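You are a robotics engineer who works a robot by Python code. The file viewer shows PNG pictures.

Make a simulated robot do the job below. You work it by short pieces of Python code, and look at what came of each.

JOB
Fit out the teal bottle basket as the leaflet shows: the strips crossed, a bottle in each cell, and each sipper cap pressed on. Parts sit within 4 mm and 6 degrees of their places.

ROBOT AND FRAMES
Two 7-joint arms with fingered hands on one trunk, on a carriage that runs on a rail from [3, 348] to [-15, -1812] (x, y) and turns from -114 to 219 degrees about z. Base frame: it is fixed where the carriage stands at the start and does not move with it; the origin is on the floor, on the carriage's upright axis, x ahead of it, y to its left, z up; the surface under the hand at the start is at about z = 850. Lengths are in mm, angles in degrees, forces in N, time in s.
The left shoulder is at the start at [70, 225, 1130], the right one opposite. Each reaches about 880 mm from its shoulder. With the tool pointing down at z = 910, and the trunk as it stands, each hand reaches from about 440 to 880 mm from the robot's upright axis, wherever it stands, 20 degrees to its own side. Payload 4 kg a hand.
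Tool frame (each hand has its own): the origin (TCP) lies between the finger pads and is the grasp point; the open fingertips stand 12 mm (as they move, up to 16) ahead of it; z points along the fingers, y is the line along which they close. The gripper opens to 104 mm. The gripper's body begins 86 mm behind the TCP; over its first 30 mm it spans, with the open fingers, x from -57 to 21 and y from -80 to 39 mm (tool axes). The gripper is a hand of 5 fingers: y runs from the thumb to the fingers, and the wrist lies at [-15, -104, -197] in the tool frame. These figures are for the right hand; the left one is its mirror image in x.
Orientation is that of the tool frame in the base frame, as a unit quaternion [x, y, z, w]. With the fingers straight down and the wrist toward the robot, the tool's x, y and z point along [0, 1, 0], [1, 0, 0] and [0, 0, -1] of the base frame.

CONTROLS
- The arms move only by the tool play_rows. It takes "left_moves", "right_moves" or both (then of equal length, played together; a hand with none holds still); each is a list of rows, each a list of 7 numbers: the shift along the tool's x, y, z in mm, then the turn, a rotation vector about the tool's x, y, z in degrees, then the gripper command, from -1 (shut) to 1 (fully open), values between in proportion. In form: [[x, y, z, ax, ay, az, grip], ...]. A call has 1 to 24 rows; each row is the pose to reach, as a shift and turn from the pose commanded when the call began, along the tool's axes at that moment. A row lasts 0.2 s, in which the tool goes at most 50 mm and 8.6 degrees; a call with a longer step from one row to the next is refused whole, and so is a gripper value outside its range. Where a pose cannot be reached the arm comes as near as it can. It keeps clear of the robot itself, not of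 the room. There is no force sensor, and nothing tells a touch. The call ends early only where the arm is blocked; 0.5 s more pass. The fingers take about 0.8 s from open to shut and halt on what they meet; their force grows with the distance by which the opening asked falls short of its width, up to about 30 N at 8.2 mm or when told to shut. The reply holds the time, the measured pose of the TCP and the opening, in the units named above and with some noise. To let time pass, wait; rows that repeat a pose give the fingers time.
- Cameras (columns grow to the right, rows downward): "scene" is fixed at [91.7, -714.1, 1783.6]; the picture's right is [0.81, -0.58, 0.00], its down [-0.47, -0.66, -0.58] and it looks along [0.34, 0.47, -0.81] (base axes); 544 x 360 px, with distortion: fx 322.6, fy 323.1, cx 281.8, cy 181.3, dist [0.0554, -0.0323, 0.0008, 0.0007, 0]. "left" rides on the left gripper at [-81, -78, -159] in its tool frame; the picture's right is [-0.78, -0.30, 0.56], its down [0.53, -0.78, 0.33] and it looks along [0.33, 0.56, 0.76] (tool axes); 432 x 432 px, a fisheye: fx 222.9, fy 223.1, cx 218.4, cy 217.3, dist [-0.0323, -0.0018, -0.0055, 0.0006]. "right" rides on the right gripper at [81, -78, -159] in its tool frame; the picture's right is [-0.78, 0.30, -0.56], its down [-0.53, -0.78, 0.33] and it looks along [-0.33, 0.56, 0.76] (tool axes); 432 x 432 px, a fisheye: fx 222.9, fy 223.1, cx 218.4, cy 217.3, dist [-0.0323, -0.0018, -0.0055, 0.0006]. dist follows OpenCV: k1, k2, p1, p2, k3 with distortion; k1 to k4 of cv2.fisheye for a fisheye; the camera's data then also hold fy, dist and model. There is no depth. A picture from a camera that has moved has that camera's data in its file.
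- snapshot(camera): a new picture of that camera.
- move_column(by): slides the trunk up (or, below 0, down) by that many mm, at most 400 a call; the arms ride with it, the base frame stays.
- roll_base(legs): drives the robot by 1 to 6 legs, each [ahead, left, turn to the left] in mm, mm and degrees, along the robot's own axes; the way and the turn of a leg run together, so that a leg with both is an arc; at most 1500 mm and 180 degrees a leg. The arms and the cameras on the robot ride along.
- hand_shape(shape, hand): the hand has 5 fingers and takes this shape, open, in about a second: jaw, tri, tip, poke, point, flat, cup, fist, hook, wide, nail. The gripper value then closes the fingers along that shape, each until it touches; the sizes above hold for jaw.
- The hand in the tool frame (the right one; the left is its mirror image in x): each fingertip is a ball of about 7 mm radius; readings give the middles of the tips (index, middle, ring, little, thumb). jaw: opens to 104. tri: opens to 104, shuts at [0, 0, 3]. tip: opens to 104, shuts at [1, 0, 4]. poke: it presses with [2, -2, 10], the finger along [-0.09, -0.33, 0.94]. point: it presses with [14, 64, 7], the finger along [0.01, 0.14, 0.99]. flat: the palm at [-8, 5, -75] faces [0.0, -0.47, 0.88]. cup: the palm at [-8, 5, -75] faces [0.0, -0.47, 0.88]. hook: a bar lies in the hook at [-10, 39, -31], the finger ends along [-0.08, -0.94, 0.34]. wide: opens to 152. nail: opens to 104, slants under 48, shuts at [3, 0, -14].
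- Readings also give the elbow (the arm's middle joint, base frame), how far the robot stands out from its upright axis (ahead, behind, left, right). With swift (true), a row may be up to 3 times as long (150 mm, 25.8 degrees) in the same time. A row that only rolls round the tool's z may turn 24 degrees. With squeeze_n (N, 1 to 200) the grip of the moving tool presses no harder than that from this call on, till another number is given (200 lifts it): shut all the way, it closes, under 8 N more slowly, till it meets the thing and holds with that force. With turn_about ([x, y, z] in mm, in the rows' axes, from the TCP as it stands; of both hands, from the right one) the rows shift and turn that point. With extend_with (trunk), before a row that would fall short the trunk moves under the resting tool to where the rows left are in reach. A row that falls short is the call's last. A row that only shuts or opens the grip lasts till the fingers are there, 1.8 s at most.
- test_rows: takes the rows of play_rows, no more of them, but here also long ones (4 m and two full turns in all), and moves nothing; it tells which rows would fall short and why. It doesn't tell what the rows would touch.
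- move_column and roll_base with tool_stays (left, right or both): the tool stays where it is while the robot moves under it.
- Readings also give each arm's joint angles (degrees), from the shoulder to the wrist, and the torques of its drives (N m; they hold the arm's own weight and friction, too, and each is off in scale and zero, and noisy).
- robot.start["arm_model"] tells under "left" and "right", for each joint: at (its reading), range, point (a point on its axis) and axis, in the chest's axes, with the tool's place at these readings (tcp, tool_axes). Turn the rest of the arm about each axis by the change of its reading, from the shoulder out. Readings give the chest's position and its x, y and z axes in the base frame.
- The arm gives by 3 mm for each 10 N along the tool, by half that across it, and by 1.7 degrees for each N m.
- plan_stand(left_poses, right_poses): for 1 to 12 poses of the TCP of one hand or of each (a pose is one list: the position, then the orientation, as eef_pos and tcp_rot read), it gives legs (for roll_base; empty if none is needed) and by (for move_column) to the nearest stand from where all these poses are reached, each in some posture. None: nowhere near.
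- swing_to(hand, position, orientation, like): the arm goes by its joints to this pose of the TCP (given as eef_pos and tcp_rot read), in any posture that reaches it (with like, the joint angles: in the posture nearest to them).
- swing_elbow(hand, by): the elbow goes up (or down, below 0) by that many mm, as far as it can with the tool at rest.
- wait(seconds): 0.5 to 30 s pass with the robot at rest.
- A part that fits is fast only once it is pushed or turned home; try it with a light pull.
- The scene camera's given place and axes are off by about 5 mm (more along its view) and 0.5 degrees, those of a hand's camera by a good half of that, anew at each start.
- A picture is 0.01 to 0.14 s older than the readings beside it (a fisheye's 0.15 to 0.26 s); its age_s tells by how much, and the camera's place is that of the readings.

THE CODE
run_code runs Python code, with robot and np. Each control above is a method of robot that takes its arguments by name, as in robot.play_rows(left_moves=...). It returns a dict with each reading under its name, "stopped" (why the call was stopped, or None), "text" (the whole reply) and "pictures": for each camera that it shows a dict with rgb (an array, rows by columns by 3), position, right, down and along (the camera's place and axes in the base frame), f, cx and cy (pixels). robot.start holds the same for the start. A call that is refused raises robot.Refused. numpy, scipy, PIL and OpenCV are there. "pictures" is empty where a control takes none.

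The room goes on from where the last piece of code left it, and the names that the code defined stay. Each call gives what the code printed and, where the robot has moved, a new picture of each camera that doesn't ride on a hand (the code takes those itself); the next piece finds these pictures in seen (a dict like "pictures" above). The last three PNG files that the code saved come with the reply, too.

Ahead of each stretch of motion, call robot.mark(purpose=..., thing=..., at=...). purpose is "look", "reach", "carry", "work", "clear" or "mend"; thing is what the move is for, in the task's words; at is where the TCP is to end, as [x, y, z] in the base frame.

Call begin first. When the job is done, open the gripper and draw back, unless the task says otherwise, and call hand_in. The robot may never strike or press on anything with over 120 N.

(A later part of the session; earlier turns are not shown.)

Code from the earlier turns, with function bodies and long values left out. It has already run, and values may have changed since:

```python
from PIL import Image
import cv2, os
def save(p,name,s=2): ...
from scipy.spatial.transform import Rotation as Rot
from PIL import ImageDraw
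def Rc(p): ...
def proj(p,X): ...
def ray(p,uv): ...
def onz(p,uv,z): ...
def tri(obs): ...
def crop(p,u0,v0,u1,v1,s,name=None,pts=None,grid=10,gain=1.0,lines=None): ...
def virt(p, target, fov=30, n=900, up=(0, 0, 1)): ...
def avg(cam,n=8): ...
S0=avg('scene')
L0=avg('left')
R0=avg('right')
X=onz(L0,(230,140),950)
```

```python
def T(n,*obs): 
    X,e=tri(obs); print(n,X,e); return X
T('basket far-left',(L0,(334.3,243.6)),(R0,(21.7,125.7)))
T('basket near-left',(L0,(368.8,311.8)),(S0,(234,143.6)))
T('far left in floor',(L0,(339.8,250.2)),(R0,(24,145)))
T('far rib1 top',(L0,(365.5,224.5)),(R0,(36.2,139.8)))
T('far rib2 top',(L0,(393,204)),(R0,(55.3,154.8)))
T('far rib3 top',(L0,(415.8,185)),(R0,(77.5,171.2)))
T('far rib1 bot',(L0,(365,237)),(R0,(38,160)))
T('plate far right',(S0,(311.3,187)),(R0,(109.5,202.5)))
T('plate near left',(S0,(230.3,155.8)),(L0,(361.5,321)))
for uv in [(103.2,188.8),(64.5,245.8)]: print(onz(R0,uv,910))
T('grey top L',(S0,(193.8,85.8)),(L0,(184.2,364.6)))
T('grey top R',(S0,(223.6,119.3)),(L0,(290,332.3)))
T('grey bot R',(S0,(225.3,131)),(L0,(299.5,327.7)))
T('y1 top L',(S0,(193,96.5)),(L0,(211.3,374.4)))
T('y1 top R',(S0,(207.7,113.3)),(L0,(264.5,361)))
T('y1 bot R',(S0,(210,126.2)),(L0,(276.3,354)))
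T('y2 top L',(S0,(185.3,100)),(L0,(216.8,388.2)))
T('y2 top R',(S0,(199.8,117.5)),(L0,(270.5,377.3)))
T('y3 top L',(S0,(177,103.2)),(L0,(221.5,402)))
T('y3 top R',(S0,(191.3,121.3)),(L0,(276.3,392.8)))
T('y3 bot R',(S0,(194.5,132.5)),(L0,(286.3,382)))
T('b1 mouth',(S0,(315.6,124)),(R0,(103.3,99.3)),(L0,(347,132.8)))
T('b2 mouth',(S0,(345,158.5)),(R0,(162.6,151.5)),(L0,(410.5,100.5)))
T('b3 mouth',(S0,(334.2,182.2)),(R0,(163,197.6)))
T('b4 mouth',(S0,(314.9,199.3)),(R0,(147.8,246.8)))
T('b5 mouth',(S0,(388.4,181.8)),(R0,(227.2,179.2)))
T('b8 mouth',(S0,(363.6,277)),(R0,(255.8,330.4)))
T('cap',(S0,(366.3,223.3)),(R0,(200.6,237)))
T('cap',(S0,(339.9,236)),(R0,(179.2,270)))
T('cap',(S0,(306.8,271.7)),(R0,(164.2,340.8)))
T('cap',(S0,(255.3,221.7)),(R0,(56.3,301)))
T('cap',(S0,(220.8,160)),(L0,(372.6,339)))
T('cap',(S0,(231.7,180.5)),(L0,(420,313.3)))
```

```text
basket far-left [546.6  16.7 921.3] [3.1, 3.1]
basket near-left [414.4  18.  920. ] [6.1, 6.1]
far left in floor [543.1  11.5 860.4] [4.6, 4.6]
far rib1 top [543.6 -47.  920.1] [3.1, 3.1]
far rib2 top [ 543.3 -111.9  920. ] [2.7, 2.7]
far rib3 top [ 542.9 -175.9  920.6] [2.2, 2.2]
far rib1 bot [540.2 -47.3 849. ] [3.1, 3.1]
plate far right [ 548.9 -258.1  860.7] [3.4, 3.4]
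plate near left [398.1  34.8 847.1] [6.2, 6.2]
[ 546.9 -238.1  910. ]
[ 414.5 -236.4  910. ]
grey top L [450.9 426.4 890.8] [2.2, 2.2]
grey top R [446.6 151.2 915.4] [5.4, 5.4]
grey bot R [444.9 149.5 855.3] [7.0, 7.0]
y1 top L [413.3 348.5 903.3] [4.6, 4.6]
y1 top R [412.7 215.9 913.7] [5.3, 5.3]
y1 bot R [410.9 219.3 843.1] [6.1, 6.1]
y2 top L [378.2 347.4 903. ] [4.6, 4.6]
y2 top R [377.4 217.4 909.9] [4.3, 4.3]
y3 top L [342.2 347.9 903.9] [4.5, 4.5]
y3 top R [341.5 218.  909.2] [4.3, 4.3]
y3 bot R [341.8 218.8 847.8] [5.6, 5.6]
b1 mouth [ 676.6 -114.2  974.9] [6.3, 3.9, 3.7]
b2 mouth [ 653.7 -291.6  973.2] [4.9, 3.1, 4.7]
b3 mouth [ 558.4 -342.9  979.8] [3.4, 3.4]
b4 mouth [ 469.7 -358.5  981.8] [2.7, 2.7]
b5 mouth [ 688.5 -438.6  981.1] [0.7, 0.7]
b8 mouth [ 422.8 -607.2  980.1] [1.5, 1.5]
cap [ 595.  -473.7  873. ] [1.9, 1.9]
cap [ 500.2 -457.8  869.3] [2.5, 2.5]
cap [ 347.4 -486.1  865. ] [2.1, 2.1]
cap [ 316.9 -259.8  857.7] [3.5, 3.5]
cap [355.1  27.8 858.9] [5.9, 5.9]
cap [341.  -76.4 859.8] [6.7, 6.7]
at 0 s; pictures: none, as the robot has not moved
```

```python
from scipy.optimize import least_squares
rs=[robot.snapshot(camera='left') for _ in range(12)]
for k in ['left_eef_pos','left_tcp_rot','right_eef_pos','right_tcp_rot','left_finger_gap','chest position','robot x, y, heading']:
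    a=np.array([r[k] for r in rs]); print(k,np.round(a.mean(0),4).tolist(),np.round(a.std(0),4).tolist())
a=np.array([r['pictures']['left']['position'] for r in rs]);print(a.mean(0),a.std(0))
a=np.array([r['pictures']['left']['along'] for r in rs]);print(a.mean(0).round(4).tolist(),a.std(0).round(4).tolist())
print(rs[0]['text'])
AM=robot.start['arm_model']
def fk(h,q):
    m=AM[h];R=np.eye(3);t=np.zeros(3);pts=[]
    for i in range(7):
        ax=np.array(m['axis'][i]);p=np.array(m['point'][i])
        pts.append(R@p+t)
        Ri=Rot.from_rotvec(ax/np.linalg.norm(ax)*np.radians(q[i]-m['at'][i])).as_matrix()
        t=t+R@(p-Ri@p);R=R@Ri
    return R@np.array(m['tcp'])+t, R@np.array(m['tool_axes']).T, pts
Rd=np.array([[0,1,0],[1,0,0],[0,0,-1.]]).T
def Ryaw(a): return Rot.from_euler('z',a,degrees=True).as_matrix()@Rd
def ik(h,X,R,chest,q0=None):
    rg=np.array(AM[h]['range']);mid=rg.mean(1);hw=(rg[:,1]-rg[:,0])/2
    q0=np.array(AM[h]['at']) if q0 is None else q0
    def f(q):
        p,Rr,_=fk(h,q)
        return np.r_[p+chest-X,300*Rot.from_matrix(Rr@R.T).as_rotvec(),1.0*((q-mid)/hw)**3]
    s=least_squares(f,q0,bounds=(rg[:,0],rg[:,1]),max_nfev=80)
    return s.x,np.linalg.norm(s.fun[:6]),np.min(np.minimum(s.x-rg[:,0],rg[:,1]-s.x)),fk(h,s.x)[2][3]+chest
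for hz in [0,120,220]:
  print('hz',hz)
  ch=np.array([0,-100,1130+hz])
  for h,X,a in [('left',(447,280,900),0),('left',(342,250,900),0),('left',(480,-110,900),0),('left',(480,-110,1000),0),('left',(450,-175,900),-90),('left',(450,-45,900),-90),('right',(317,-260,860),0),('right',(355,28,860),45),('right',(512,-15,1090),45),('right',(448,-205,970),45),('right',(420,-607,970),0),('right',(750,-520,970),0)]:
    q,e,m,el=ik(h,np.array(X,float),Ryaw(a),ch); print(h,X,a,q.round(0),round(e,1),round(m),el.round(0))
```

```text
Traceback (most recent call last):
  File "code6", line 5, in <module>
    a=np.array([r[k] for r in rs]); print(k,np.round(a.mean(0),4).tolist(),np.round(a.std(0),4).tolist())
                ~^^^
KeyError: 'left_eef_pos'
at 0 s; pictures: none, as the robot has not moved
```

```python
print(rs[0].keys(), rs[0]['text'])
for r in rs[:4]: print(r['pictures']['left']['position'],r['pictures']['left']['along'].tolist())
AM=robot.start['arm_model']
def fk(h,q):
    m=AM[h];R=np.eye(3);t=np.zeros(3);pts=[]
    for i in range(7):
        ax=np.array(m['axis'][i]);p=np.array(m['point'][i])
        pts.append(R@p+t)
        Ri=Rot.from_rotvec(ax/np.linalg.norm(ax)*np.radians(q[i]-m['at'][i])).as_matrix()
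        t=t+R@(p-Ri@p);R=R@Ri
    return R@np.array(m['tcp'])+t, R@np.array(m['tool_axes']).T, pts
Rd=np.array([[0,1,0],[1,0,0],[0,0,-1.]]).T
def Ryaw(a): return Rot.from_euler('z',a,degrees=True).as_matrix()@Rd
def ik(h,X,R,chest,q0=None):
    rg=np.array(AM[h]['range']);mid=rg.mean(1);hw=(rg[:,1]-rg[:,0])/2
    q0=np.array(AM[h]['at']) if q0 is None else q0
    def f(q):
        p,Rr,_=fk(h,q)
        return np.r_[p+chest-X,300*Rot.from_matrix(Rr@R.T).as_rotvec(),1.0*((q-mid)/hw)**3]
    s=least_squares(f,q0,bounds=(rg[:,0],rg[:,1]),max_nfev=80)
    return s.x,np.linalg.norm(s.fun[:6]),np.min(np.minimum(s.x-rg[:,0],rg[:,1]-s.x)),fk(h,s.x)[2][3]+chest
for hz in [0,120,220]:
  print('hz',hz)
  ch=np.array([0,-100,1130+hz])
  for h,X,a in [('left',(447,280,900),0),('left',(342,250,900),0),('left',(480,-110,900),0),('left',(480,-110,1000),0),('left',(450,-175,900),-90),('left',(450,-45,900),-90),('right',(317,-260,860),0),('right',(355,28,860),45),('right',(512,-15,1090),45),('right',(448,-205,970),45),('right',(420,-607,970),0),('right',(750,-520,970),0)]:
    q,e,m,el=ik(h,np.array(X,float),Ryaw(a),ch); print(h,X,a,q.round(0),round(e,1),round(m),el.round(0))
```

```text
dict_keys(['stopped', 'text', 'taken', 'pictures']) taken
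[ 457.9   30.9 1290. ] [0.5553, 0.3359, -0.7608]
[ 457.9   30.9 1290. ] [0.5553, 0.3359, -0.7608]
[ 457.9   30.9 1290. ] [0.5553, 0.3359, -0.7608]
[ 457.9   30.9 1290. ] [0.5553, 0.3359, -0.7608]
hz 0
left (447, 280, 900) 0 [ 22.  96. -32. 129.  61. -51.  48.] 0.0 15 [  77.  464. 1158.]
left (342, 250, 900) 0 [ 56. 109. -70. 144.  58. -47.  52.] 18.2 0 [  -1.  453. 1187.]
left (480, -110, 900) 0 [  97.   19. -103.  117.   54.  -85.  103.] 0.0 27 [ 396.  218. 1165.]
left (480, -110, 1000) 0 [ 113.   20. -101.  116.   71.  -82.   99.] 0.0 28 [ 372.  220. 1256.]
left (450, -175, 900) -90 [ 75.  22. -77. 103.  85. -63. -13.] 0.0 41 [ 382.  235. 1049.]
left (450, -45, 900) -90 [ 71.  43. -72. 112.  94. -66. -26.] 0.0 32 [ 320.  341. 1048.]
right (317, -260, 860) 0 [  37.   42.  -57.  144. -153.  110. -108.] 67.0 0 [ 238. -539.  926.]
right (355, 28, 860) 45 [  91.    7. -104.  122. -135.   68.  -98.] 0.0 22 [ 410. -346. 1129.]
right (512, -15, 1090) 45 [ 111.   18.  -88.   97.  -92.   66. -141.] 0.0 31 [ 378. -410. 1249.]
right (448, -205, 970) 45 [  96.   55.  -90.  129. -103.   60. -146.] 0.0 15 [ 280. -592. 1154.]
right (420, -607, 970) 0 [  59.  108.  -60.  115.  -89.   50. -168.] 0.0 4 [  -3. -653. 1185.]
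right (750, -520, 970) 0 [  97.   45.  -97.   51.  -90.   55. -172.] 1.2 0 [ 325. -550. 1157.]
hz 120
left (447, 280, 900) 0 [ 17.  85. -45. 122.  39. -44.  56.] 0.0 22 [  96.  463. 1215.]
left (342, 250, 900) 0 [ 17.  99. -61. 140.  12. -42.  85.] 0.0 4 [  70.  464. 1285.]
left (480, -110, 900) 0 [ 69.  20. -96. 111.  30. -88.  95.] 0.0 27 [ 373.  224. 1131.]
left (480, -110, 1000) 0 [  93.   19. -103.  117.   50.  -85.  103.] 0.0 27 [ 397.  218. 1263.]
left (450, -175, 900) -90 [ 58.  21. -76.  97.  73. -60. -21.] 0.0 44 [ 347.  227. 1081.]
left (450, -45, 900) -90 [ 53.  40. -70. 106.  82. -61. -34.] 0.0 38 [ 292.  329. 1092.]
right (317, -260, 860) 0 [  93.   28. -147.  143. -164.   84.  -42.] 16.7 0 [ 377. -473. 1247.]
right (355, 28, 860) 45 [  70.    8. -109.  113. -154.   67. -103.] 0.0 10 [ 387. -354. 1129.]
right (512, -15, 1090) 45 [ 102.   18.  -97.  103. -106.   56. -132.] 0.0 40 [ 392. -414. 1317.]
right (448, -205, 970) 45 [  82.   54.  -98.  128. -125.   51. -141.] 0.0 16 [ 282. -589. 1217.]
right (420, -607, 970) 0 [  -6.  120.  -38.  114. -118.    5. -128.] 0.0 27 [ 103. -625. 1408.]
right (750, -520, 970) 0 [  85.   43.  -98.   49.  -90.   42. -172.] 0.8 0 [ 330. -544. 1225.]
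hz 220
left (447, 280, 900) 0 [ 18.  75. -56. 111.  23. -37.  63.] 0.0 33 [ 112.  450. 1257.]
left (342, 250, 900) 0 [  3.  84. -57. 126.  -3. -41.  89.] 0.0 18 [  83.  461. 1298.]
left (480, -110, 900) 0 [ 33.  16. -69. 100.   2. -84.  70.] 0.0 31 [ 257.  202. 1076.]
left (480, -110, 1000) 0 [ 69.  20. -96. 111.  30. -88.  95.] 0.0 27 [ 373.  224. 1231.]
left (450, -175, 900) -90 [ 45.  17. -73.  87.  67. -55. -33.] 0.0 40 [ 309.  209. 1123.]
left (450, -45, 900) -90 [ 40.  35. -66.  96.  76. -57. -45.] 0.0 48 [ 262.  305. 1134.]
right (317, -260, 860) 0 [  80.   20. -147.  126. -164.   81.  -40.] 42.1 0 [ 385. -433. 1276.]
right (355, 28, 860) 45 [  66.    4. -121.  100. -164.   56.  -93.] 0.0 0 [ 376. -330. 1201.]
right (512, -15, 1090) 45 [  92.   18. -103.  102. -120.   51. -127.] 0.0 41 [ 400. -409. 1357.]
right (448, -205, 970) 45 [  66.   51.  -97.  120. -140.   44. -140.] 0.0 24 [ 277. -578. 1256.]
right (420, -607, 970) 0 [   5.   98.  -47.  107. -131.   15. -132.] 0.0 33 [  81. -664. 1382.]
right (750, -520, 970) 0 [  76.   39.  -99.   42.  -90.   32. -172.] 9.8 0 [ 337. -524. 1278.]
at 0 s; pictures: none, as the robot has not moved
```

```python
print(robot.plan_stand(left_poses=[[447,280,900,.7071,.7071,0,0],[342,250,900,.7071,.7071,0,0],[480,-110,900,.7071,.7071,0,0]],right_poses=[[317,-260,865,.7071,.7071,0,0],[423,-607,970,.7071,.7071,0,0],[750,-520,970,.7071,.7071,0,0]])['text'])
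ch=np.array([0,-110,1330.])
qn=np.array([50,40,-60,110,40,-70,50.])
for X,a in [((317,-260,860),0),((317,-260,860),30),((355,28,860),45),((341,-76,860),45),((341,-76,860),20),((512,-15,1090),45),((512,-15,970),0),((448,-205,970),45),((448,-205,970),0),((420,-607,970),0),((750,-520,970),0),((750,-520,970),30),((677,-114,970),30),((470,-330,1100),60)]:
    q,e,m,el=ik('right',np.array(X,float),Ryaw(a),ch,qn); print(X,a,q.round(0),round(e,1),round(m),el.round(0))
q0=np.array(AM['right']['at'])
for X,a in [((470,-330,1100),60),((440,-400,1100),45),((423,-607,1030),0)]:
    q1=ik('right',np.array(X,float),Ryaw(a),ch,qn)[0]
    print(X,q1)
    for s in np.linspace(0,1,7):
        p,R_,_=fk('right',q0+(q1-q0)*s); print('  ',p+ch,R_[:,2].round(2).tolist(),R_[:,1].round(2).tolist())
```

```text
legs: [[-2.0, -229.5, 0.0], [0.0, 0.0, 15.0]]
by: 100.0
(317, -260, 860) 0 [ -3.  44. -55. 130. -14. -75.  69.] 0.0 14 [  68. -561. 1075.]
(317, -260, 860) 30 [  5.  56. -60. 129.   3. -52.  47.] 0.0 15 [  96. -607. 1126.]
(355, 28, 860) 45 [ 28.   9. -78. 102.   7. -68.  39.] 0.0 32 [ 232. -370. 1032.]
(341, -76, 860) 45 [ 17.  25. -68. 116.   8. -65.  30.] 0.0 28 [ 170. -461. 1030.]
(341, -76, 860) 20 [  7.  16. -63. 115. -13. -77.  46.] 0.0 29 [ 117. -413. 1002.]
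(512, -15, 1090) 45 [ 79.  17. -84. 102.  55. -66.  43.] 0.0 40 [ 395. -415. 1266.]
(512, -15, 970) 0 [ 67.   6. -93.  93.  30. -86.  92.] 0.0 29 [ 383. -348. 1197.]
(448, -205, 970) 45 [ 43.  48. -67. 122.  43. -59.  25.] 0.0 22 [ 241. -576. 1160.]
(448, -205, 970) 0 [ 55.  40. -86. 125.  21. -87.  85.] 0.0 19 [ 297. -537. 1175.]
(420, -607, 970) 0 [ 14.  99. -52. 110.  51. -18.  46.] 0.0 34 [  73. -673. 1370.]
(750, -520, 970) 0 [ 60.  34. -48.  42.  57. -50.  -1.] 0.0 40 [ 327. -515. 1197.]
(750, -520, 970) 30 [ 72.  24. -44.   7.  84. -56. -63.] 5.2 5 [ 374. -463. 1246.]
(677, -114, 970) 30 [ 62.  15. -71.  68.  48. -54.  23.] 0.0 38 [ 368. -406. 1182.]
(470, -330, 1100) 60 [ 59.  68. -59. 118.  90. -61. -16.] 0.0 26 [ 196. -644. 1265.]
(470, -330, 1100) [ 58.5  68.2 -59.  118.1  90.2 -60.6 -15.7]
   [ 437.9 -500.8 1342. ] [0.0, -0.0, -1.0] [1.0, 0.0, 0.0]
   [ 425.1 -336.7 1367.3] [-0.2, 0.68, -0.7] [0.98, 0.19, -0.1]
   [ 410.6 -264.1 1473.1] [-0.36, 0.92, 0.16] [0.83, 0.4, -0.38]
   [ 490.4 -297.7 1542.4] [0.11, 0.53, 0.84] [0.44, 0.73, -0.52]
   [ 608.7 -354.6 1455.1] [0.85, 0.02, 0.52] [0.1, 0.97, -0.21]
   [ 617.9 -361.7 1251.3] [0.87, -0.12, -0.48] [0.22, 0.96, 0.16]
   [ 470. -330. 1100.] [-0.0, 0.0, -1.0] [0.5, 0.87, 0.0]
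(440, -400, 1100) [ 32.4  81.9 -35.  124.6  87.5 -55.2  -7.4]
   [ 437.9 -500.8 1342. ] [0.0, -0.0, -1.0] [1.0, 0.0, 0.0]
   [ 420.1 -349.9 1359.5] [-0.19, 0.68, -0.71] [0.98, 0.14, -0.12]
   [ 403.7 -281.6 1455.5] [-0.31, 0.94, 0.13] [0.83, 0.33, -0.45]
   [ 472.7 -319.7 1522.9] [0.17, 0.57, 0.81] [0.43, 0.69, -0.58]
   [ 576.3 -395.3 1445.2] [0.86, -0.0, 0.5] [0.13, 0.97, -0.21]
   [ 581.2 -426.9 1252. ] [0.85, -0.2, -0.48] [0.33, 0.92, 0.2]
   [ 440. -400. 1100.] [-0.0, 0.0, -1.0] [0.71, 0.71, 0.0]
(423, -607, 1030) [-21.6  51.8  33.  114.   58.5 -71.4   0.8]
   [ 437.9 -500.8 1342. ] [0.0, -0.0, -1.0] [1.0, 0.0, 0.0]
   [ 447.2 -353.5 1377. ] [-0.09, 0.76, -0.64] [1.0, 0.09, -0.03]
   [ 447.9 -327.1 1489.3] [-0.17, 0.94, 0.31] [0.92, 0.26, -0.29]
   [ 509.7 -445.5 1540.9] [0.21, 0.25, 0.94] [0.69, 0.64, -0.33]
   [ 580.5 -596.8 1423.8] [0.68, -0.53, 0.5] [0.58, 0.81, 0.08]
   [ 558.  -656.6 1200. ] [0.6, -0.6, -0.52] [0.8, 0.47, 0.38]
   [ 423. -607. 1030.] [-0.0, 0.0, -1.0] [1.0, 0.0, -0.0]
at 0 s; pictures: scene
```

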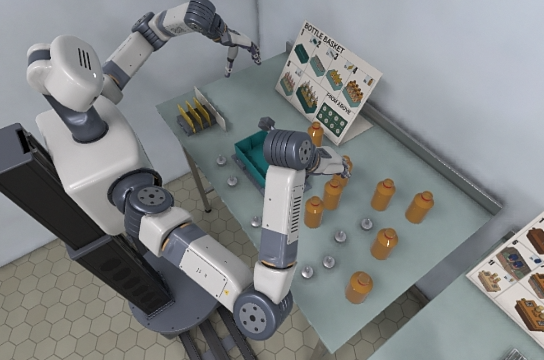

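```python
q0=np.array(AM['right']['at'])
for ch in [np.array([0,0,1330.]),np.array([0,-110,1330.]),np.array([0,-110,1280.])]:
    print(ch)
    q=q0
    for X,a in [((439,-391,1142),0),((480,-370,1100),30),((520,-340,1070),60),((560,-320,1040),90),((470,-358,970),45),((448,-205,970),45),((512,-15,970),45),((423,-607,970),30),((423,-607,970),0)]:
        q,e,m,el=ik('right',np.array(X,float),Ryaw(a),ch,q); print('  ',X,a,q.round(0),round(e,1),round(m),el.round(0))
def rows_from(X0,R0_,path):
    return [list(R0_.T@(np.array(X)-X0))+list(np.degrees(Rot.from_matrix(R0_.T@R).as_rotvec()))+[g] for X,R,g in path]
st=robot.start
X0=np.array(st['right_eef_pos']);Rr=Rot.from_quat(st['right_tcp_rot']).as_matrix()
r=robot.test_rows(right_moves=rows_from(X0,Rr,[((520,-340,1070),Ryaw(60),1),((470,-358,970),Ryaw(45),1),((448,-205,970),Ryaw(45),1),((341,-76,865),Ryaw(45),1),((317,-260,865),Ryaw(45),1)]))
print(r['text']); print(r.keys())
```

```text
[   0.    0. 1330.]
   (439, -391, 1142) 0 [  10.  112.  -21.  129. -108.   40. -131.] 0.0 15 [  67. -543. 1451.]
   (480, -370, 1100) 30 [ -21.  109.    2.  118.  -90.   28. -172.] 20.5 0 [ 129. -546. 1429.]
   (520, -340, 1070) 60 [ -44.  142.   -4.   97. -155.  -34. -112.] 0.0 5 [ 271. -433. 1510.]
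   (560, -320, 1040) 90 [ -62.  147.    7.   75. -164.  -57. -124.] 8.8 0 [ 331. -408. 1449.]
   (470, -358, 970) 45 [ -53.  129.   -1.  105. -136.  -14. -133.] 0.0 13 [ 252. -489. 1444.]
   (448, -205, 970) 45 [ -66.  130.   25.  121. -161.   15. -103.] 0.0 0 [ 284. -479. 1405.]
   (512, -15, 970) 45 [ -66.  147.   38.  118. -145.   19. -100.] 91.7 0 [ 343. -400. 1434.]
   (423, -607, 970) 30 [ -50.  119.  -23.   75. -141.  -42. -124.] 0.0 16 [ 205. -525. 1418.]
   (423, -607, 970) 0 [ -34.  115.  -29.   90. -126.  -14. -121.] 0.0 32 [ 160. -537. 1433.]
[   0. -110. 1330.]
   (439, -391, 1142) 0 [  80.   80.  -77.  138. -121.   74. -118.] 0.0 6 [ 148. -666. 1320.]
   (480, -370, 1100) 30 [  79.   76.  -84.  124. -109.   53. -157.] 0.0 15 [ 169. -660. 1312.]
   (520, -340, 1070) 60 [ 123.   52. -147.  117.  -97.   18. -172.] 54.7 0 [ 261. -596. 1436.]
   (560, -320, 1040) 90 [ 114.   41. -147.  112. -118.    7. -172.] 137.6 0 [ 319. -549. 1421.]
   (470, -358, 970) 45 [  84.   70. -113.  115. -110.   28. -172.] 0.0 0 [ 204. -647. 1308.]
   (448, -205, 970) 45 [  69.   50.  -98.  122. -138.   47. -138.] 0.0 22 [ 286. -584. 1245.]
   (512, -15, 970) 45 [  79.   14. -105.   95. -133.   47. -125.] 0.0 31 [ 398. -401. 1264.]
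   (423, -607, 970) 30 [ -39.  120.  -23.   98. -136.  -22. -132.] 0.0 27 [ 188. -632. 1447.]
   (423, -607, 970) 0 [   4.  100.  -44.  110. -130.   17. -131.] 0.0 34 [  81. -672. 1377.]
[   0. -110. 1280.]
   (439, -391, 1142) 0 [  92.   79.  -79.  137. -111.   79. -121.] 0.0 7 [ 153. -665. 1287.]
   (480, -370, 1100) 30 [  84.   76.  -79.  125. -102.   59. -159.] 0.0 13 [ 170. -660. 1272.]
   (520, -340, 1070) 60 [ 131.   53. -147.  120.  -92.   23. -172.] 64.8 0 [ 243. -599. 1409.]
   (560, -320, 1040) 90 [ 121.   41. -147.  116. -113.   10. -172.] 150.0 0 [ 304. -551. 1400.]
   (470, -358, 970) 45 [ 107.   69. -131.  119. -103.   28. -172.] 0.0 0 [ 203. -647. 1306.]
   (448, -205, 970) 45 [  77.   52.  -98.  126. -131.   50. -138.] 0.0 18 [ 290. -590. 1228.]
   (512, -15, 970) 45 [  86.   15. -105.   99. -127.   50. -125.] 0.0 37 [ 402. -405. 1251.]
   (423, -607, 970) 30 [ -30.  127.  -31.  102. -137.  -26. -127.] 0.0 20 [ 183. -613. 1441.]
   (423, -607, 970) 0 [  -2.  111.  -39.  113. -123.   13. -130.] 0.0 31 [  89. -658. 1388.]
right hand would fall short: row 1, 2, 3, 4, 5 (row 1: joint 7 at its end (1 is at the shoulder); short by 70.0 mm and 35.0 degrees; the last pose is in reach with the trunk moved by 50.0 mm; with extend_with the robot looks for a place from which the rows are in reach)
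right fingertips at the last pose, as now bent (base frame): [[353.0, -214.0, 863.0], [366.0, -226.0, 862.0], [378.0, -238.0, 866.0], [387.0, -250.0, 885.0], [274.0, -301.0, 863.0]]
dict_keys(['stopped', 'text', 'right hand would fall short', 'right fingertips at the last pose, as now bent (base frame)', 'pictures'])
at 0 s; pictures: scene
```

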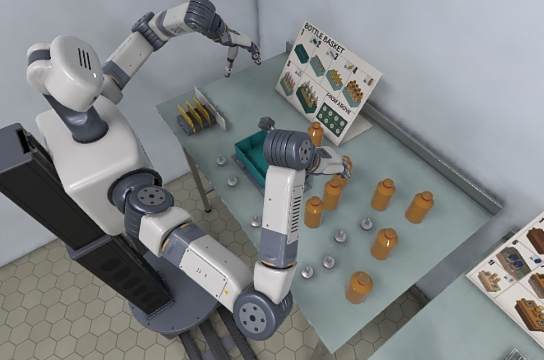

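```python
def show(r,h=None):
    for k,v in r.items():
        if k in('text','pictures'): continue
        if h and (k.startswith('left') or k.startswith('right')) and not k.startswith(h): continue
        if 'torq' in k or 'chest axes' in k or 'stands' in k: continue
        print(k,v)
robot.mark(purpose='reach',thing='long strip',at=[447,280,900])
r=robot.move_column(by=200,tool_stays='both'); show(r)
r=robot.roll_base(legs=[[-1,-110,0]],tool_stays='left'); show(r)
r=robot.hand_shape(shape='tri',hand='left'); show(r,'left')
last=r
L1=avg('left',4);R1=avg('right',4)
save(L1,'a.png');save(R1,'b.png')
```

```text
stopped None
clock 3.6
left_eef_pos [536.5, 111.6, 1130.7]
left_tcp_rot [0.706, 0.708, -0.001, 0.0]
left_finger_gap 103.6
left_shape jaw
left_fingertips [[-6.1, 57.4, 2.7], [10.8, 59.8, 3.9], [27.9, 60.8, 0.3], [43.3, 56.5, -18.4], [-0.7, -58.6, 1.8]]
left_joint angles [76.8, 39.9, -75.4, 117.9, 48.2, -89.8, 73.0]
left_elbow [334.2, 425.9, 1273.0]
right_eef_pos [438.3, -389.8, 1140.4]
right_tcp_rot [0.707, 0.707, -0.001, 0.0]
right_finger_gap 103.9
right_shape jaw
right_fingertips [[6.5, 58.2, 3.5], [-10.7, 59.3, 3.8], [-27.4, 58.6, 0.5], [-42.6, 57.4, -18.8], [1.1, -59.3, 1.6]]
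right_joint angles [34.7, 100.0, -38.2, 129.3, -109.9, 52.7, -137.3]
right_elbow [54.3, -562.4, 1379.2]
trunk travel left (down, up) [-825.0, 115.0]
robot x, y, heading [0.3, -2.2, -0.1]
chest position [-0.1, -0.6, 1330.8]
stopped None
clock 6.3
left_eef_pos [536.8, 110.5, 1131.9]
left_tcp_rot [0.706, 0.708, 0.0, 0.0]
left_finger_gap 103.6
left_shape jaw
left_fingertips [[-6.1, 57.4, 2.7], [10.8, 59.8, 3.9], [27.9, 60.8, 0.3], [43.3, 56.5, -18.4], [-0.7, -58.6, 1.8]]
left_joint angles [73.5, 57.9, -70.9, 120.4, 52.9, -80.1, 61.0]
left_elbow [256.9, 392.7, 1282.1]
right_eef_pos [436.1, -502.6, 1141.7]
right_tcp_rot [0.707, 0.707, -0.001, 0.0]
right_finger_gap 103.9
right_shape jaw
right_fingertips [[6.5, 58.2, 3.5], [-10.7, 59.3, 3.8], [-27.4, 58.6, 0.5], [-42.6, 57.4, -18.8], [1.1, -59.3, 1.6]]
right_joint angles [34.7, 100.1, -38.1, 129.3, -109.7, 52.8, -137.4]
right_elbow [58.1, -670.4, 1381.1]
trunk travel left (down, up) [-826.0, 114.0]
robot x, y, heading [-3.8, -108.8, -0.2]
chest position [-0.8, -111.9, 1330.5]
stopped None
clock 7.2
left_eef_pos [536.1, 111.8, 1130.5]
left_tcp_rot [0.706, 0.709, -0.001, 0.0]
left_finger_gap 102.3
left_shape tri
left_fingertips [[-7.3, 58.3, 4.2], [9.6, 58.8, 4.1], [24.9, -6.7, -49.5], [35.7, -9.4, -54.5], [-0.7, -58.6, 1.8]]
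left_joint angles [73.5, 57.9, -70.9, 120.4, 52.8, -80.2, 61.1]
left_elbow [256.8, 390.8, 1282.6]
trunk travel left (down, up) [-826.0, 114.0]
robot x, y, heading [-3.8, -108.6, -0.2]
chest position [-1.4, -110.1, 1331.4]
at 7 s; pictures: scene, a.png, b.png
```

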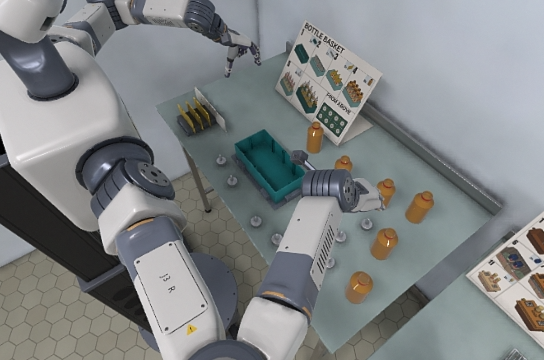

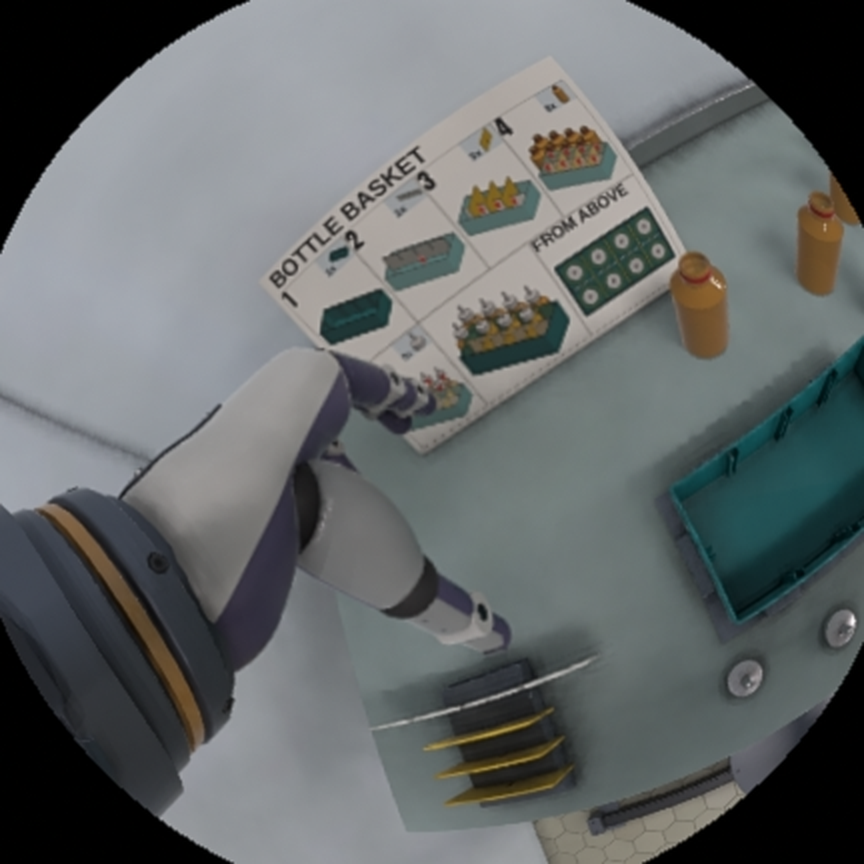

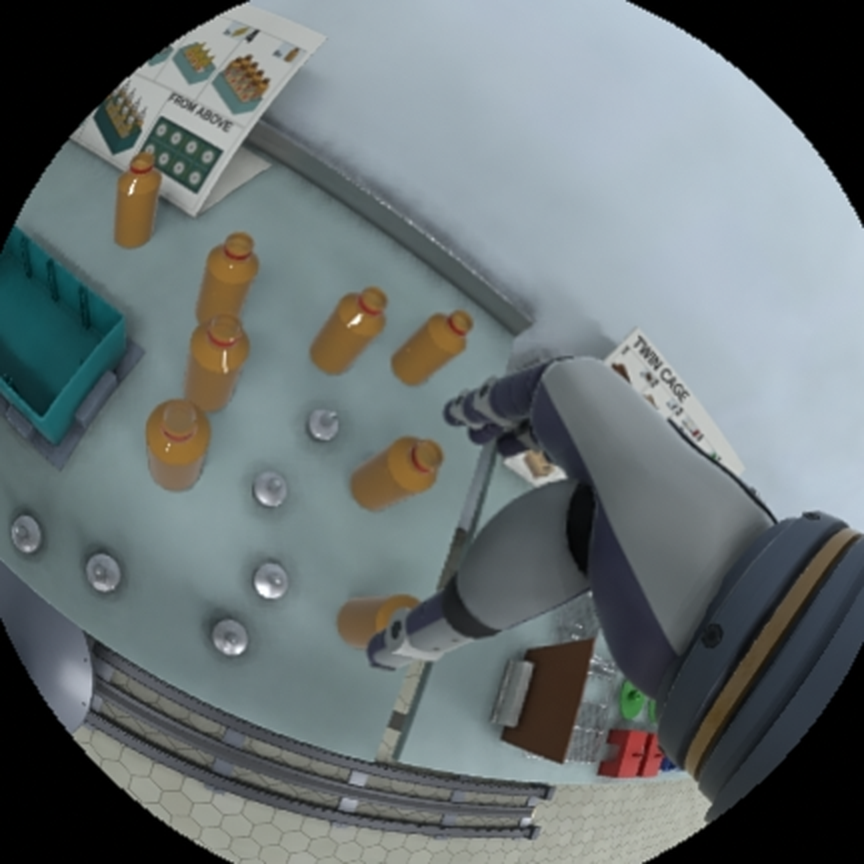

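```python
from scipy.spatial.transform import Slerp
CMD={'left':[np.array([536.4,111.3,1131.0]),Rot.from_quat([0.706,0.7083,-0.0005,0]).as_matrix(),1.0],
     'right':[np.array([436.1,-502.2,1141.2]),Rot.from_quat([0.707,0.707,-0.001,0]).as_matrix(),1.0]}
def G(mm): return float(np.clip(mm/52.-1,-1,1))
def meas(r,h): return np.array(r[h+'_eef_pos']),Rot.from_quat(r[h+'_tcp_rot']).as_matrix()
def plan(h,wps,acc=16.,start=None):
    # wps: dicts X,R,g,v (mm/row on the leg to it),b (blend radius at it)
    X0,R0_,g0=start or CMD[h]
    Xs=[np.array(X0,float)];Rs=[R0_];gs=[g0];vs=[];bs=[0]
    for w in wps:
        Xs.append(np.array(w.get('X',Xs[-1]),float));Rs.append(w.get('R',Rs[-1]));gs.append(w.get('g',gs[-1]));vs.append(w.get('v',44));bs.append(w.get('b',0))
    n=len(wps);K=44/7.5
    ln=[max(np.linalg.norm(Xs[i+1]-Xs[i]),K*np.degrees(Rot.from_matrix(Rs[i].T@Rs[i+1]).magnitude()),1e-3) for i in range(n)]
    dl=[max(np.linalg.norm(Xs[i+1]-Xs[i]),1e-3) for i in range(n)]
    cs=np.r_[0,np.cumsum(ln)]
    s=np.unique(np.r_[np.linspace(0,cs[-1],1500),cs])
    def lin(s): return np.stack([np.interp(s,cs,[x[k] for x in Xs]) for k in range(3)],-1)
    Pp=lin(s)
    for i in range(1,n):
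        if bs[i]>0:
            a=min(bs[i]/dl[i-1],0.5 if i>1 and bs[i-1]>0 else 0.95)*ln[i-1];c=min(bs[i]/dl[i],0.5 if i<n-1 and bs[i+1]>0 else 0.95)*ln[i]
            m=(s>cs[i]-a)&(s<cs[i]+c)
            t=np.where(s[m]<cs[i],0.5*(s[m]-cs[i]+a)/a,0.5+0.5*(s[m]-cs[i])/c)[:,None]
            Pp[m]=(1-t)**2*lin(np.array([cs[i]-a]))+2*t*(1-t)*Xs[i]+t**2*lin(np.array([cs[i]+c]))
    RR=Slerp(cs,Rot.from_matrix(np.array(Rs)))(np.clip(s,0,cs[-1]));gg=np.interp(s,cs,gs)
    ds=np.maximum(np.maximum(np.linalg.norm(np.diff(Pp,axis=0),axis=1),K*np.degrees((RR[:-1].inv()*RR[1:]).magnitude())),1e-6)
    seg=np.clip(np.searchsorted(cs,(s[1:]+s[:-1])/2)-1,0,n-1);v=np.array(vs,float)[seg]
    v[0]=min(v[0],8);v[-1]=min(v[-1],4)
    for i in range(1,len(v)): v[i]=min(v[i],np.sqrt(v[i-1]**2+2*acc*ds[i]))
    for i in range(len(v)-2,-1,-1): v[i]=min(v[i],np.sqrt(v[i+1]**2+2*acc*ds[i]))
    t=np.r_[0,np.cumsum(ds/v)];N=max(1,int(np.ceil(t[-1]-0.05)))
    tt=np.linspace(0,t[-1],N+1)[1:];ss=np.interp(tt,t,s)
    Ro=Slerp(cs,Rot.from_matrix(np.array(Rs)))(np.clip(ss,0,cs[-1])).as_matrix()
    return [(np.array([np.interp(x,s,Pp[:,k]) for k in range(3)]),Ro[i],float(np.interp(x,s,gg))) for i,x in enumerate(ss)]
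def torows(h,path):
    return [[float(x) for x in row] for row in rows_from(CMD[h][0],CMD[h][1],path)]
LOG=[]
def play(h,path,quiet=False,**kw):
    global last
    while path:
        part,path=path[:24],path[24:]
        r=robot.play_rows(**{h+'_moves':torows(h,part)},**kw)
        CMD[h]=[part[-1][0].copy(),part[-1][1].copy(),part[-1][2]]
        last=r;X,R=meas(r,h)
        e=X-CMD[h][0];er=np.degrees(Rot.from_matrix(R@CMD[h][1].T).as_rotvec())
        LOG.append((h,CMD[h][0].copy(),e,er,r))
        if not quiet or r['stopped']: print(h,len(part),'rows t',r['clock'],'at',X,'err',e,'rot',er.round(2).tolist(),'gap',r[h+'_finger_gap'],'q',np.round(r[h+'_joint angles']).astype(int).tolist(),'STOP '+str(r['stopped']) if r['stopped'] else '')
        if r['stopped'] or any('short' in k for k in r): print(r['text']); raise RuntimeError('stopped')
    return r
def test(h,path):
    idx=np.unique(np.linspace(0,len(path)-1,min(24,len(path))).round().astype(int))
    r=robot.test_rows(**{h+'_moves':torows(h,[path[i] for i in idx])}); 
    s=r['text'].split('\n')[0]; return s
def go(h,wps,acc=16.,**kw):
    return play(h,plan(h,wps,acc),**kw)
path=plan('left',[dict(X=(447,275,975),R=Ryaw(0),g=G(22))])
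print(len(path),test('left',path))
print(robot.snapshot(camera='left')['pictures']['left']['position'],L1['position'])
r=play('left',path); print(r['left_fingertips'],r.keys())
L2=avg('left',4);save(L2,'a.png',3)
S1=avg('scene',6)
```

```text
8 every row is in reach
[ 457.7   31.  1289.9] [ 457.7   31.  1289.9]
left 8 rows t 9.3 at [448.9 274.9 975.6] err [ 1.9 -0.1  0.6] rot [-0.08, 0.08, 0.16] gap 22.0 q [49, 86, -79, 120, 37, -41, 59] 
[[-8.1, 14.7, 2.8], [8.7, 15.0, 3.0], [24.7, -6.8, -55.6], [35.6, -7.5, -63.3], [-1.0, -15.3, 1.5]] dict_keys(['stopped', 'text', 'clock', 'left_eef_pos', 'left_tcp_rot', 'left_finger_gap', 'left_shape', 'left_fingertips', 'left_joint angles', 'left_joint torques', 'left_elbow', 'right_eef_pos', 'right_tcp_rot', 'right_finger_gap', 'right_shape', 'right_fingertips', 'right_joint angles', 'right_joint torques', 'right_elbow', "left joints allow a turn about the tool's z of", 'trunk travel left (down, up)', 'robot x, y, heading', 'stands out', 'chest position', 'chest axes', 'pictures'])
at 9 s; pictures: scene, a.png
```

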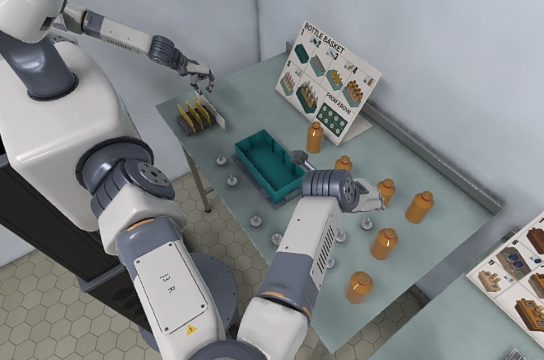

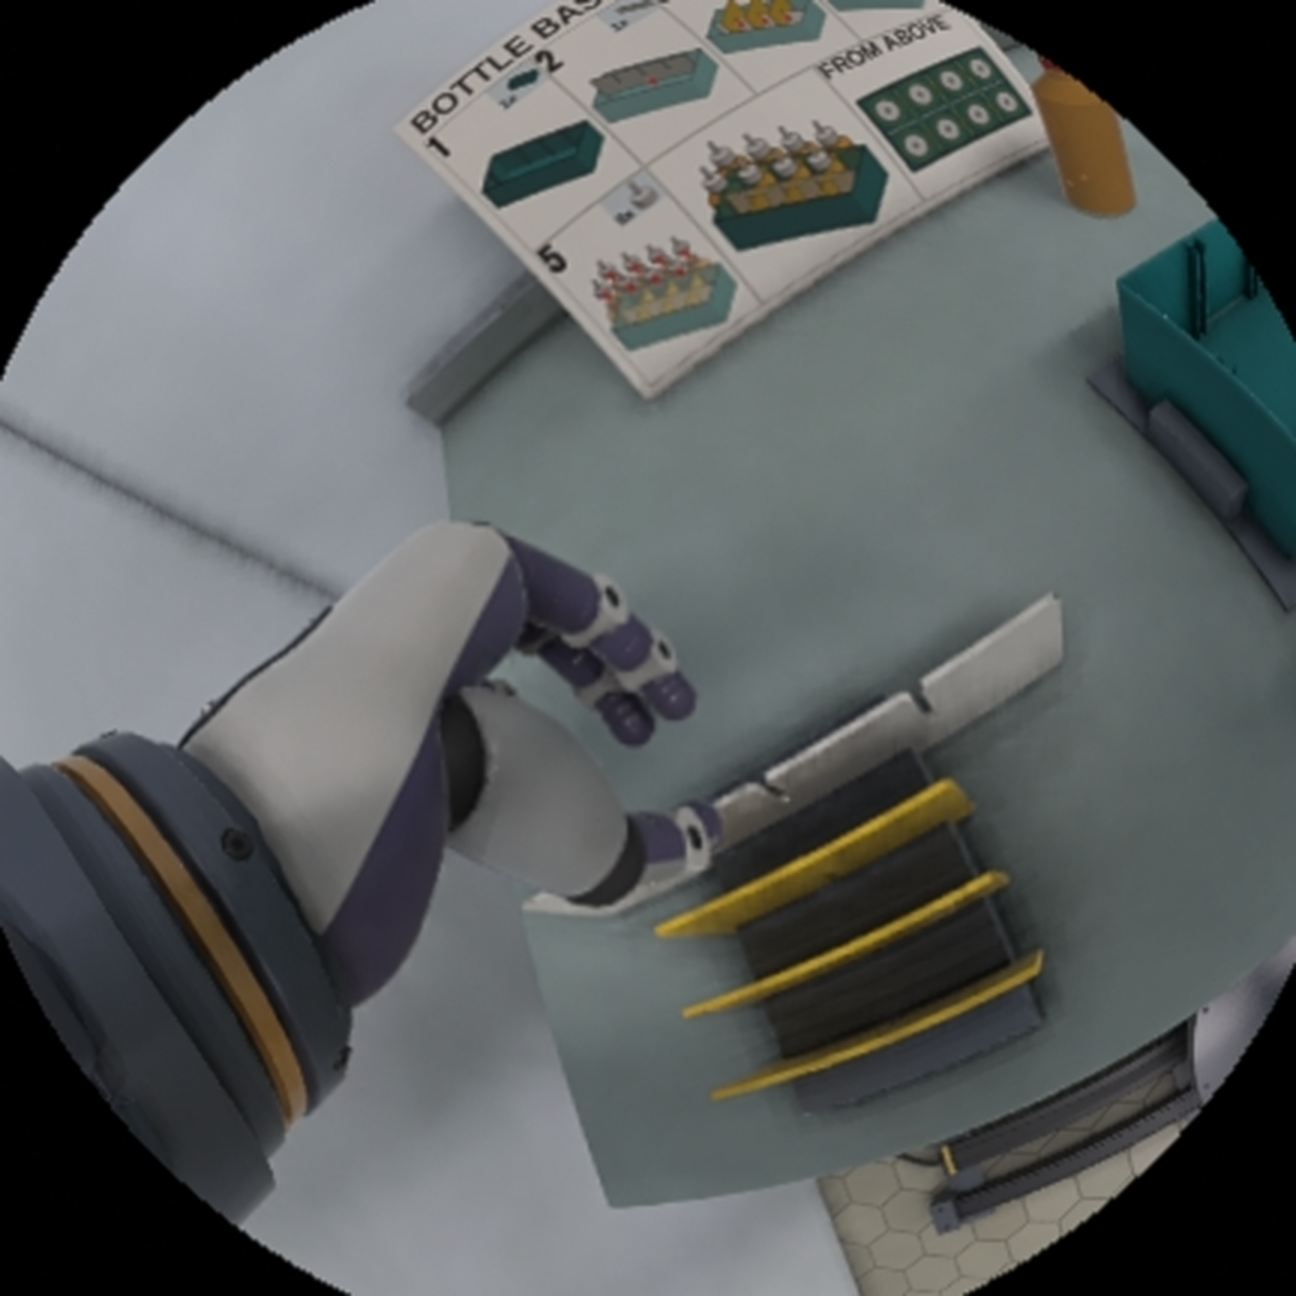

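```python
crop(L2,240,185,370,305,10,'a.png',gain=1.3)
crop(L2,165,260,360,380,7,'b.png',gain=1.3)
crop(L2,340,60,432,215,8,'c.png',gain=1.8)
```

```text
at 9 s; pictures: a.png, b.png, c.png
```

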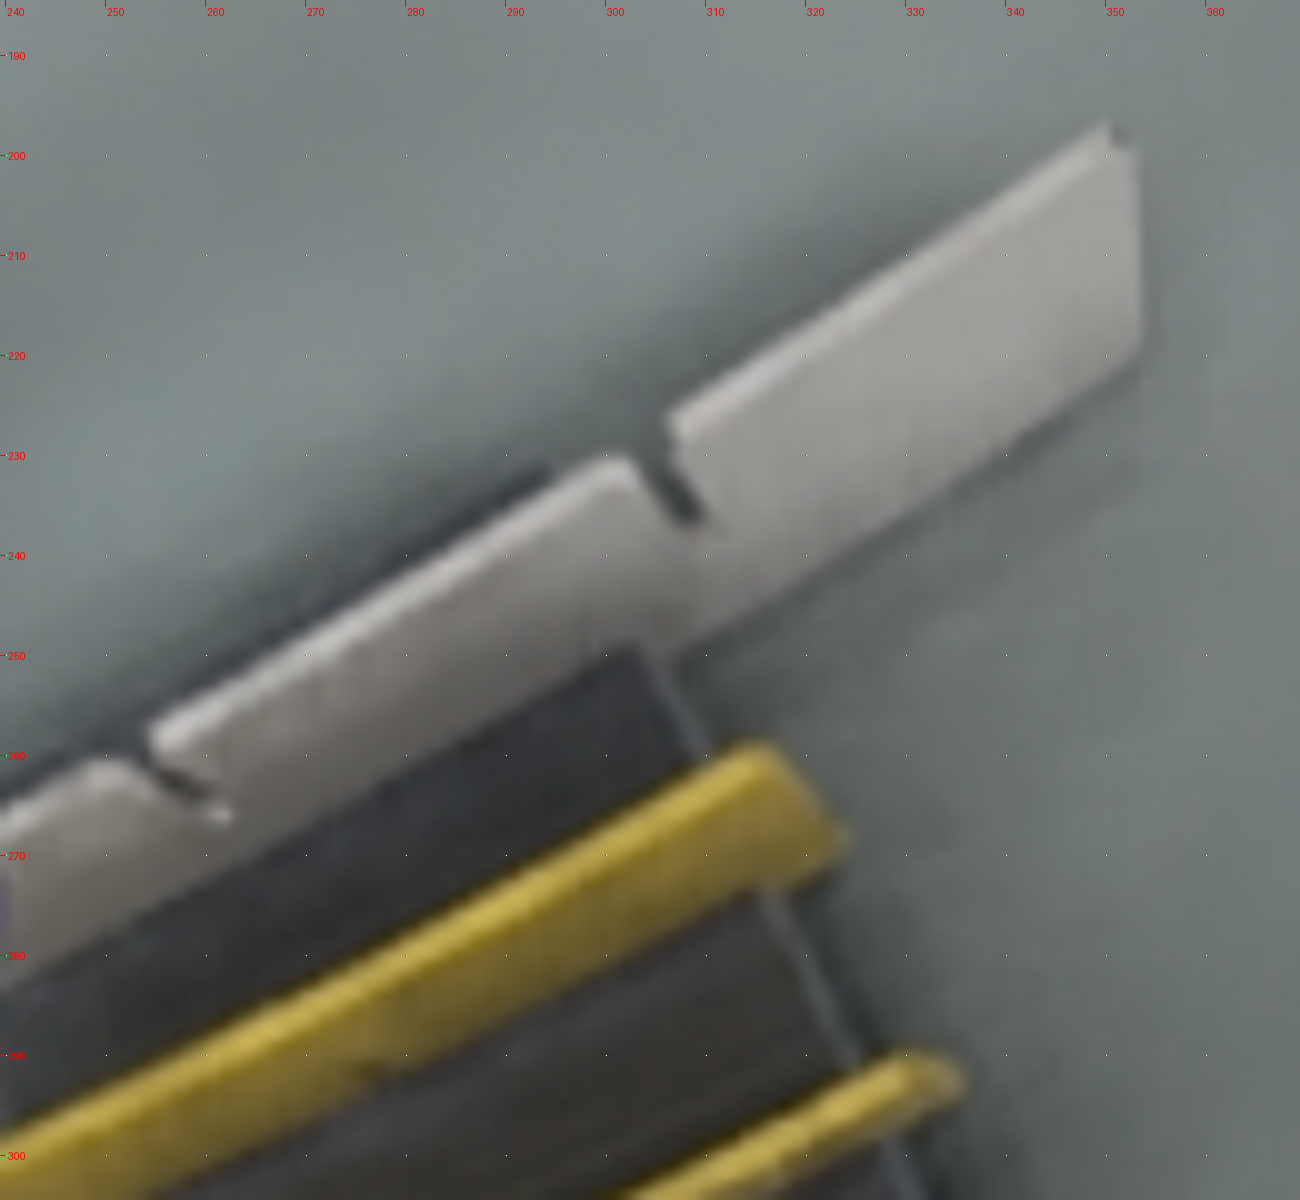

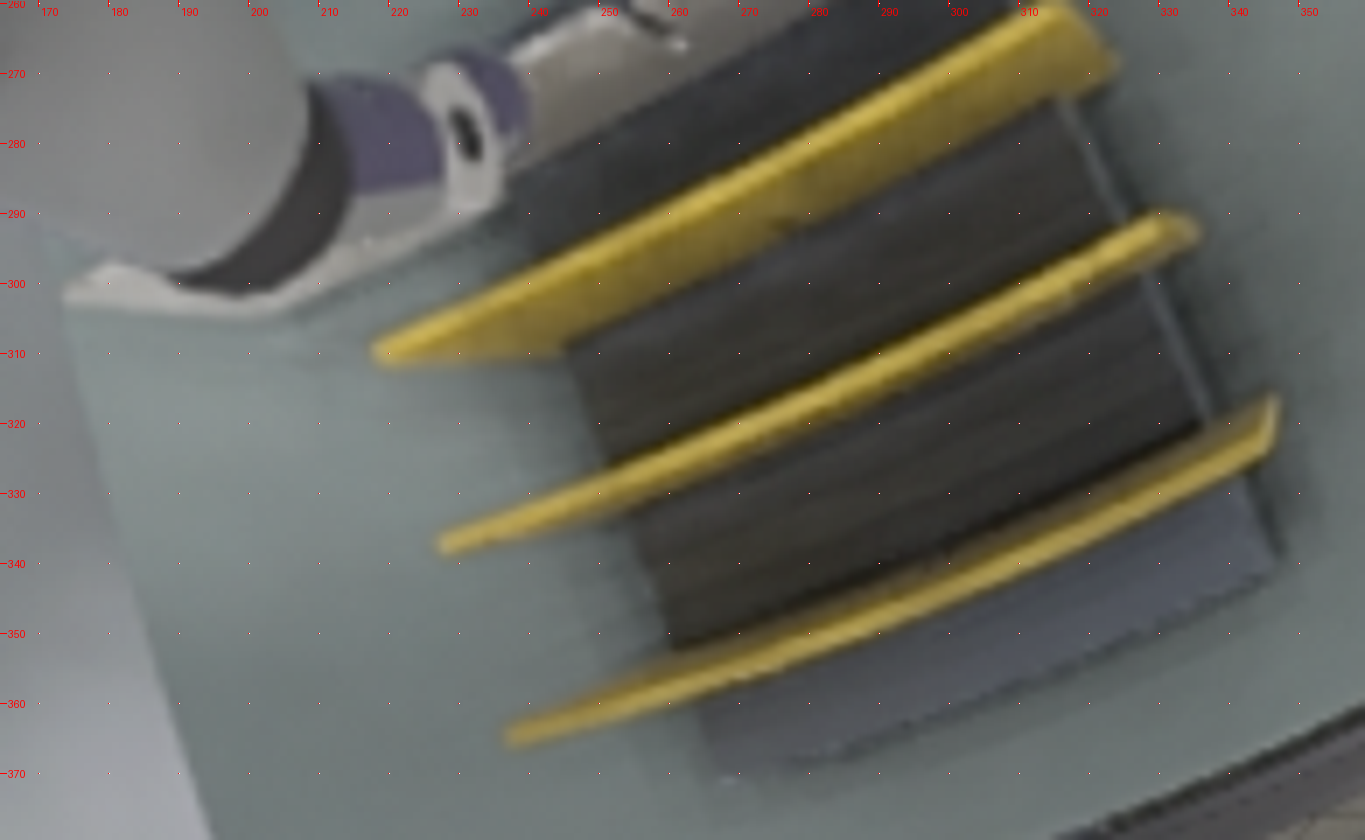

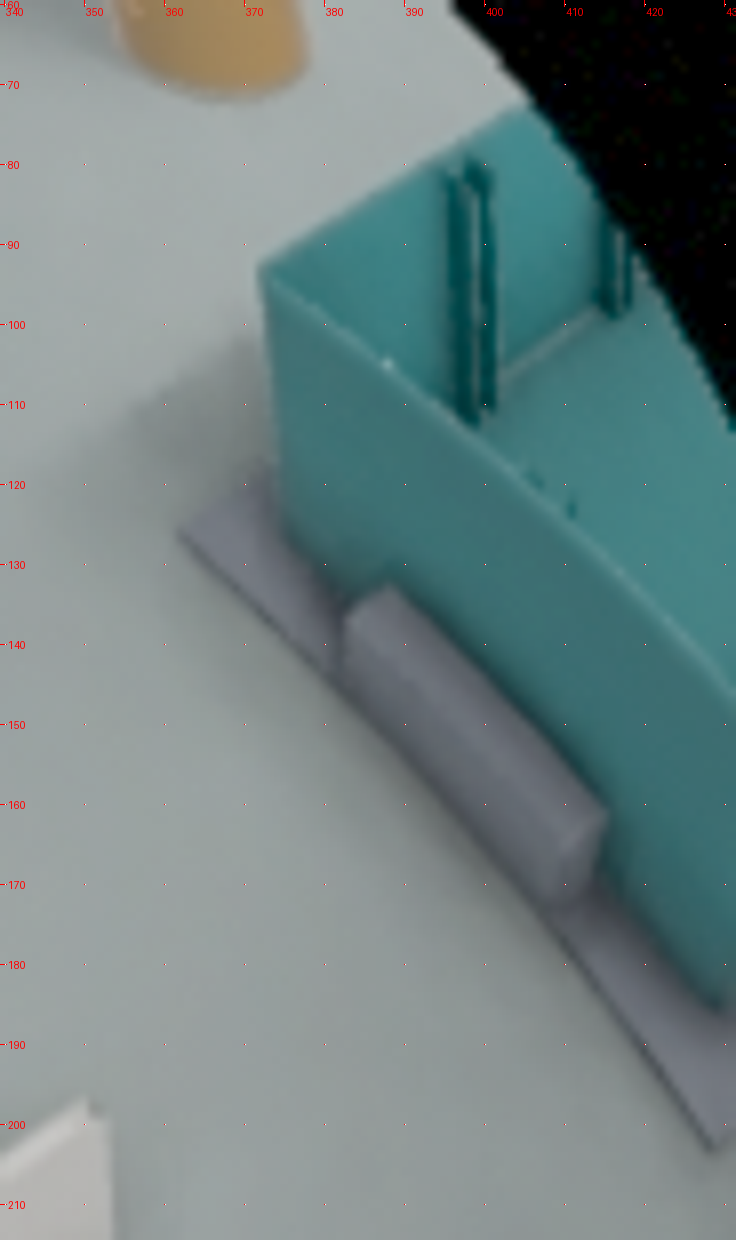

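```python
crop(S1,220,115,325,215,11,'a.png',gain=1.6)
crop(L2,120,0,365,145,6,'b.png')
crop(L0,120,20,355,235,6,'c.png')
```

```text
at 9 s; pictures: a.png, b.png, c.png
```

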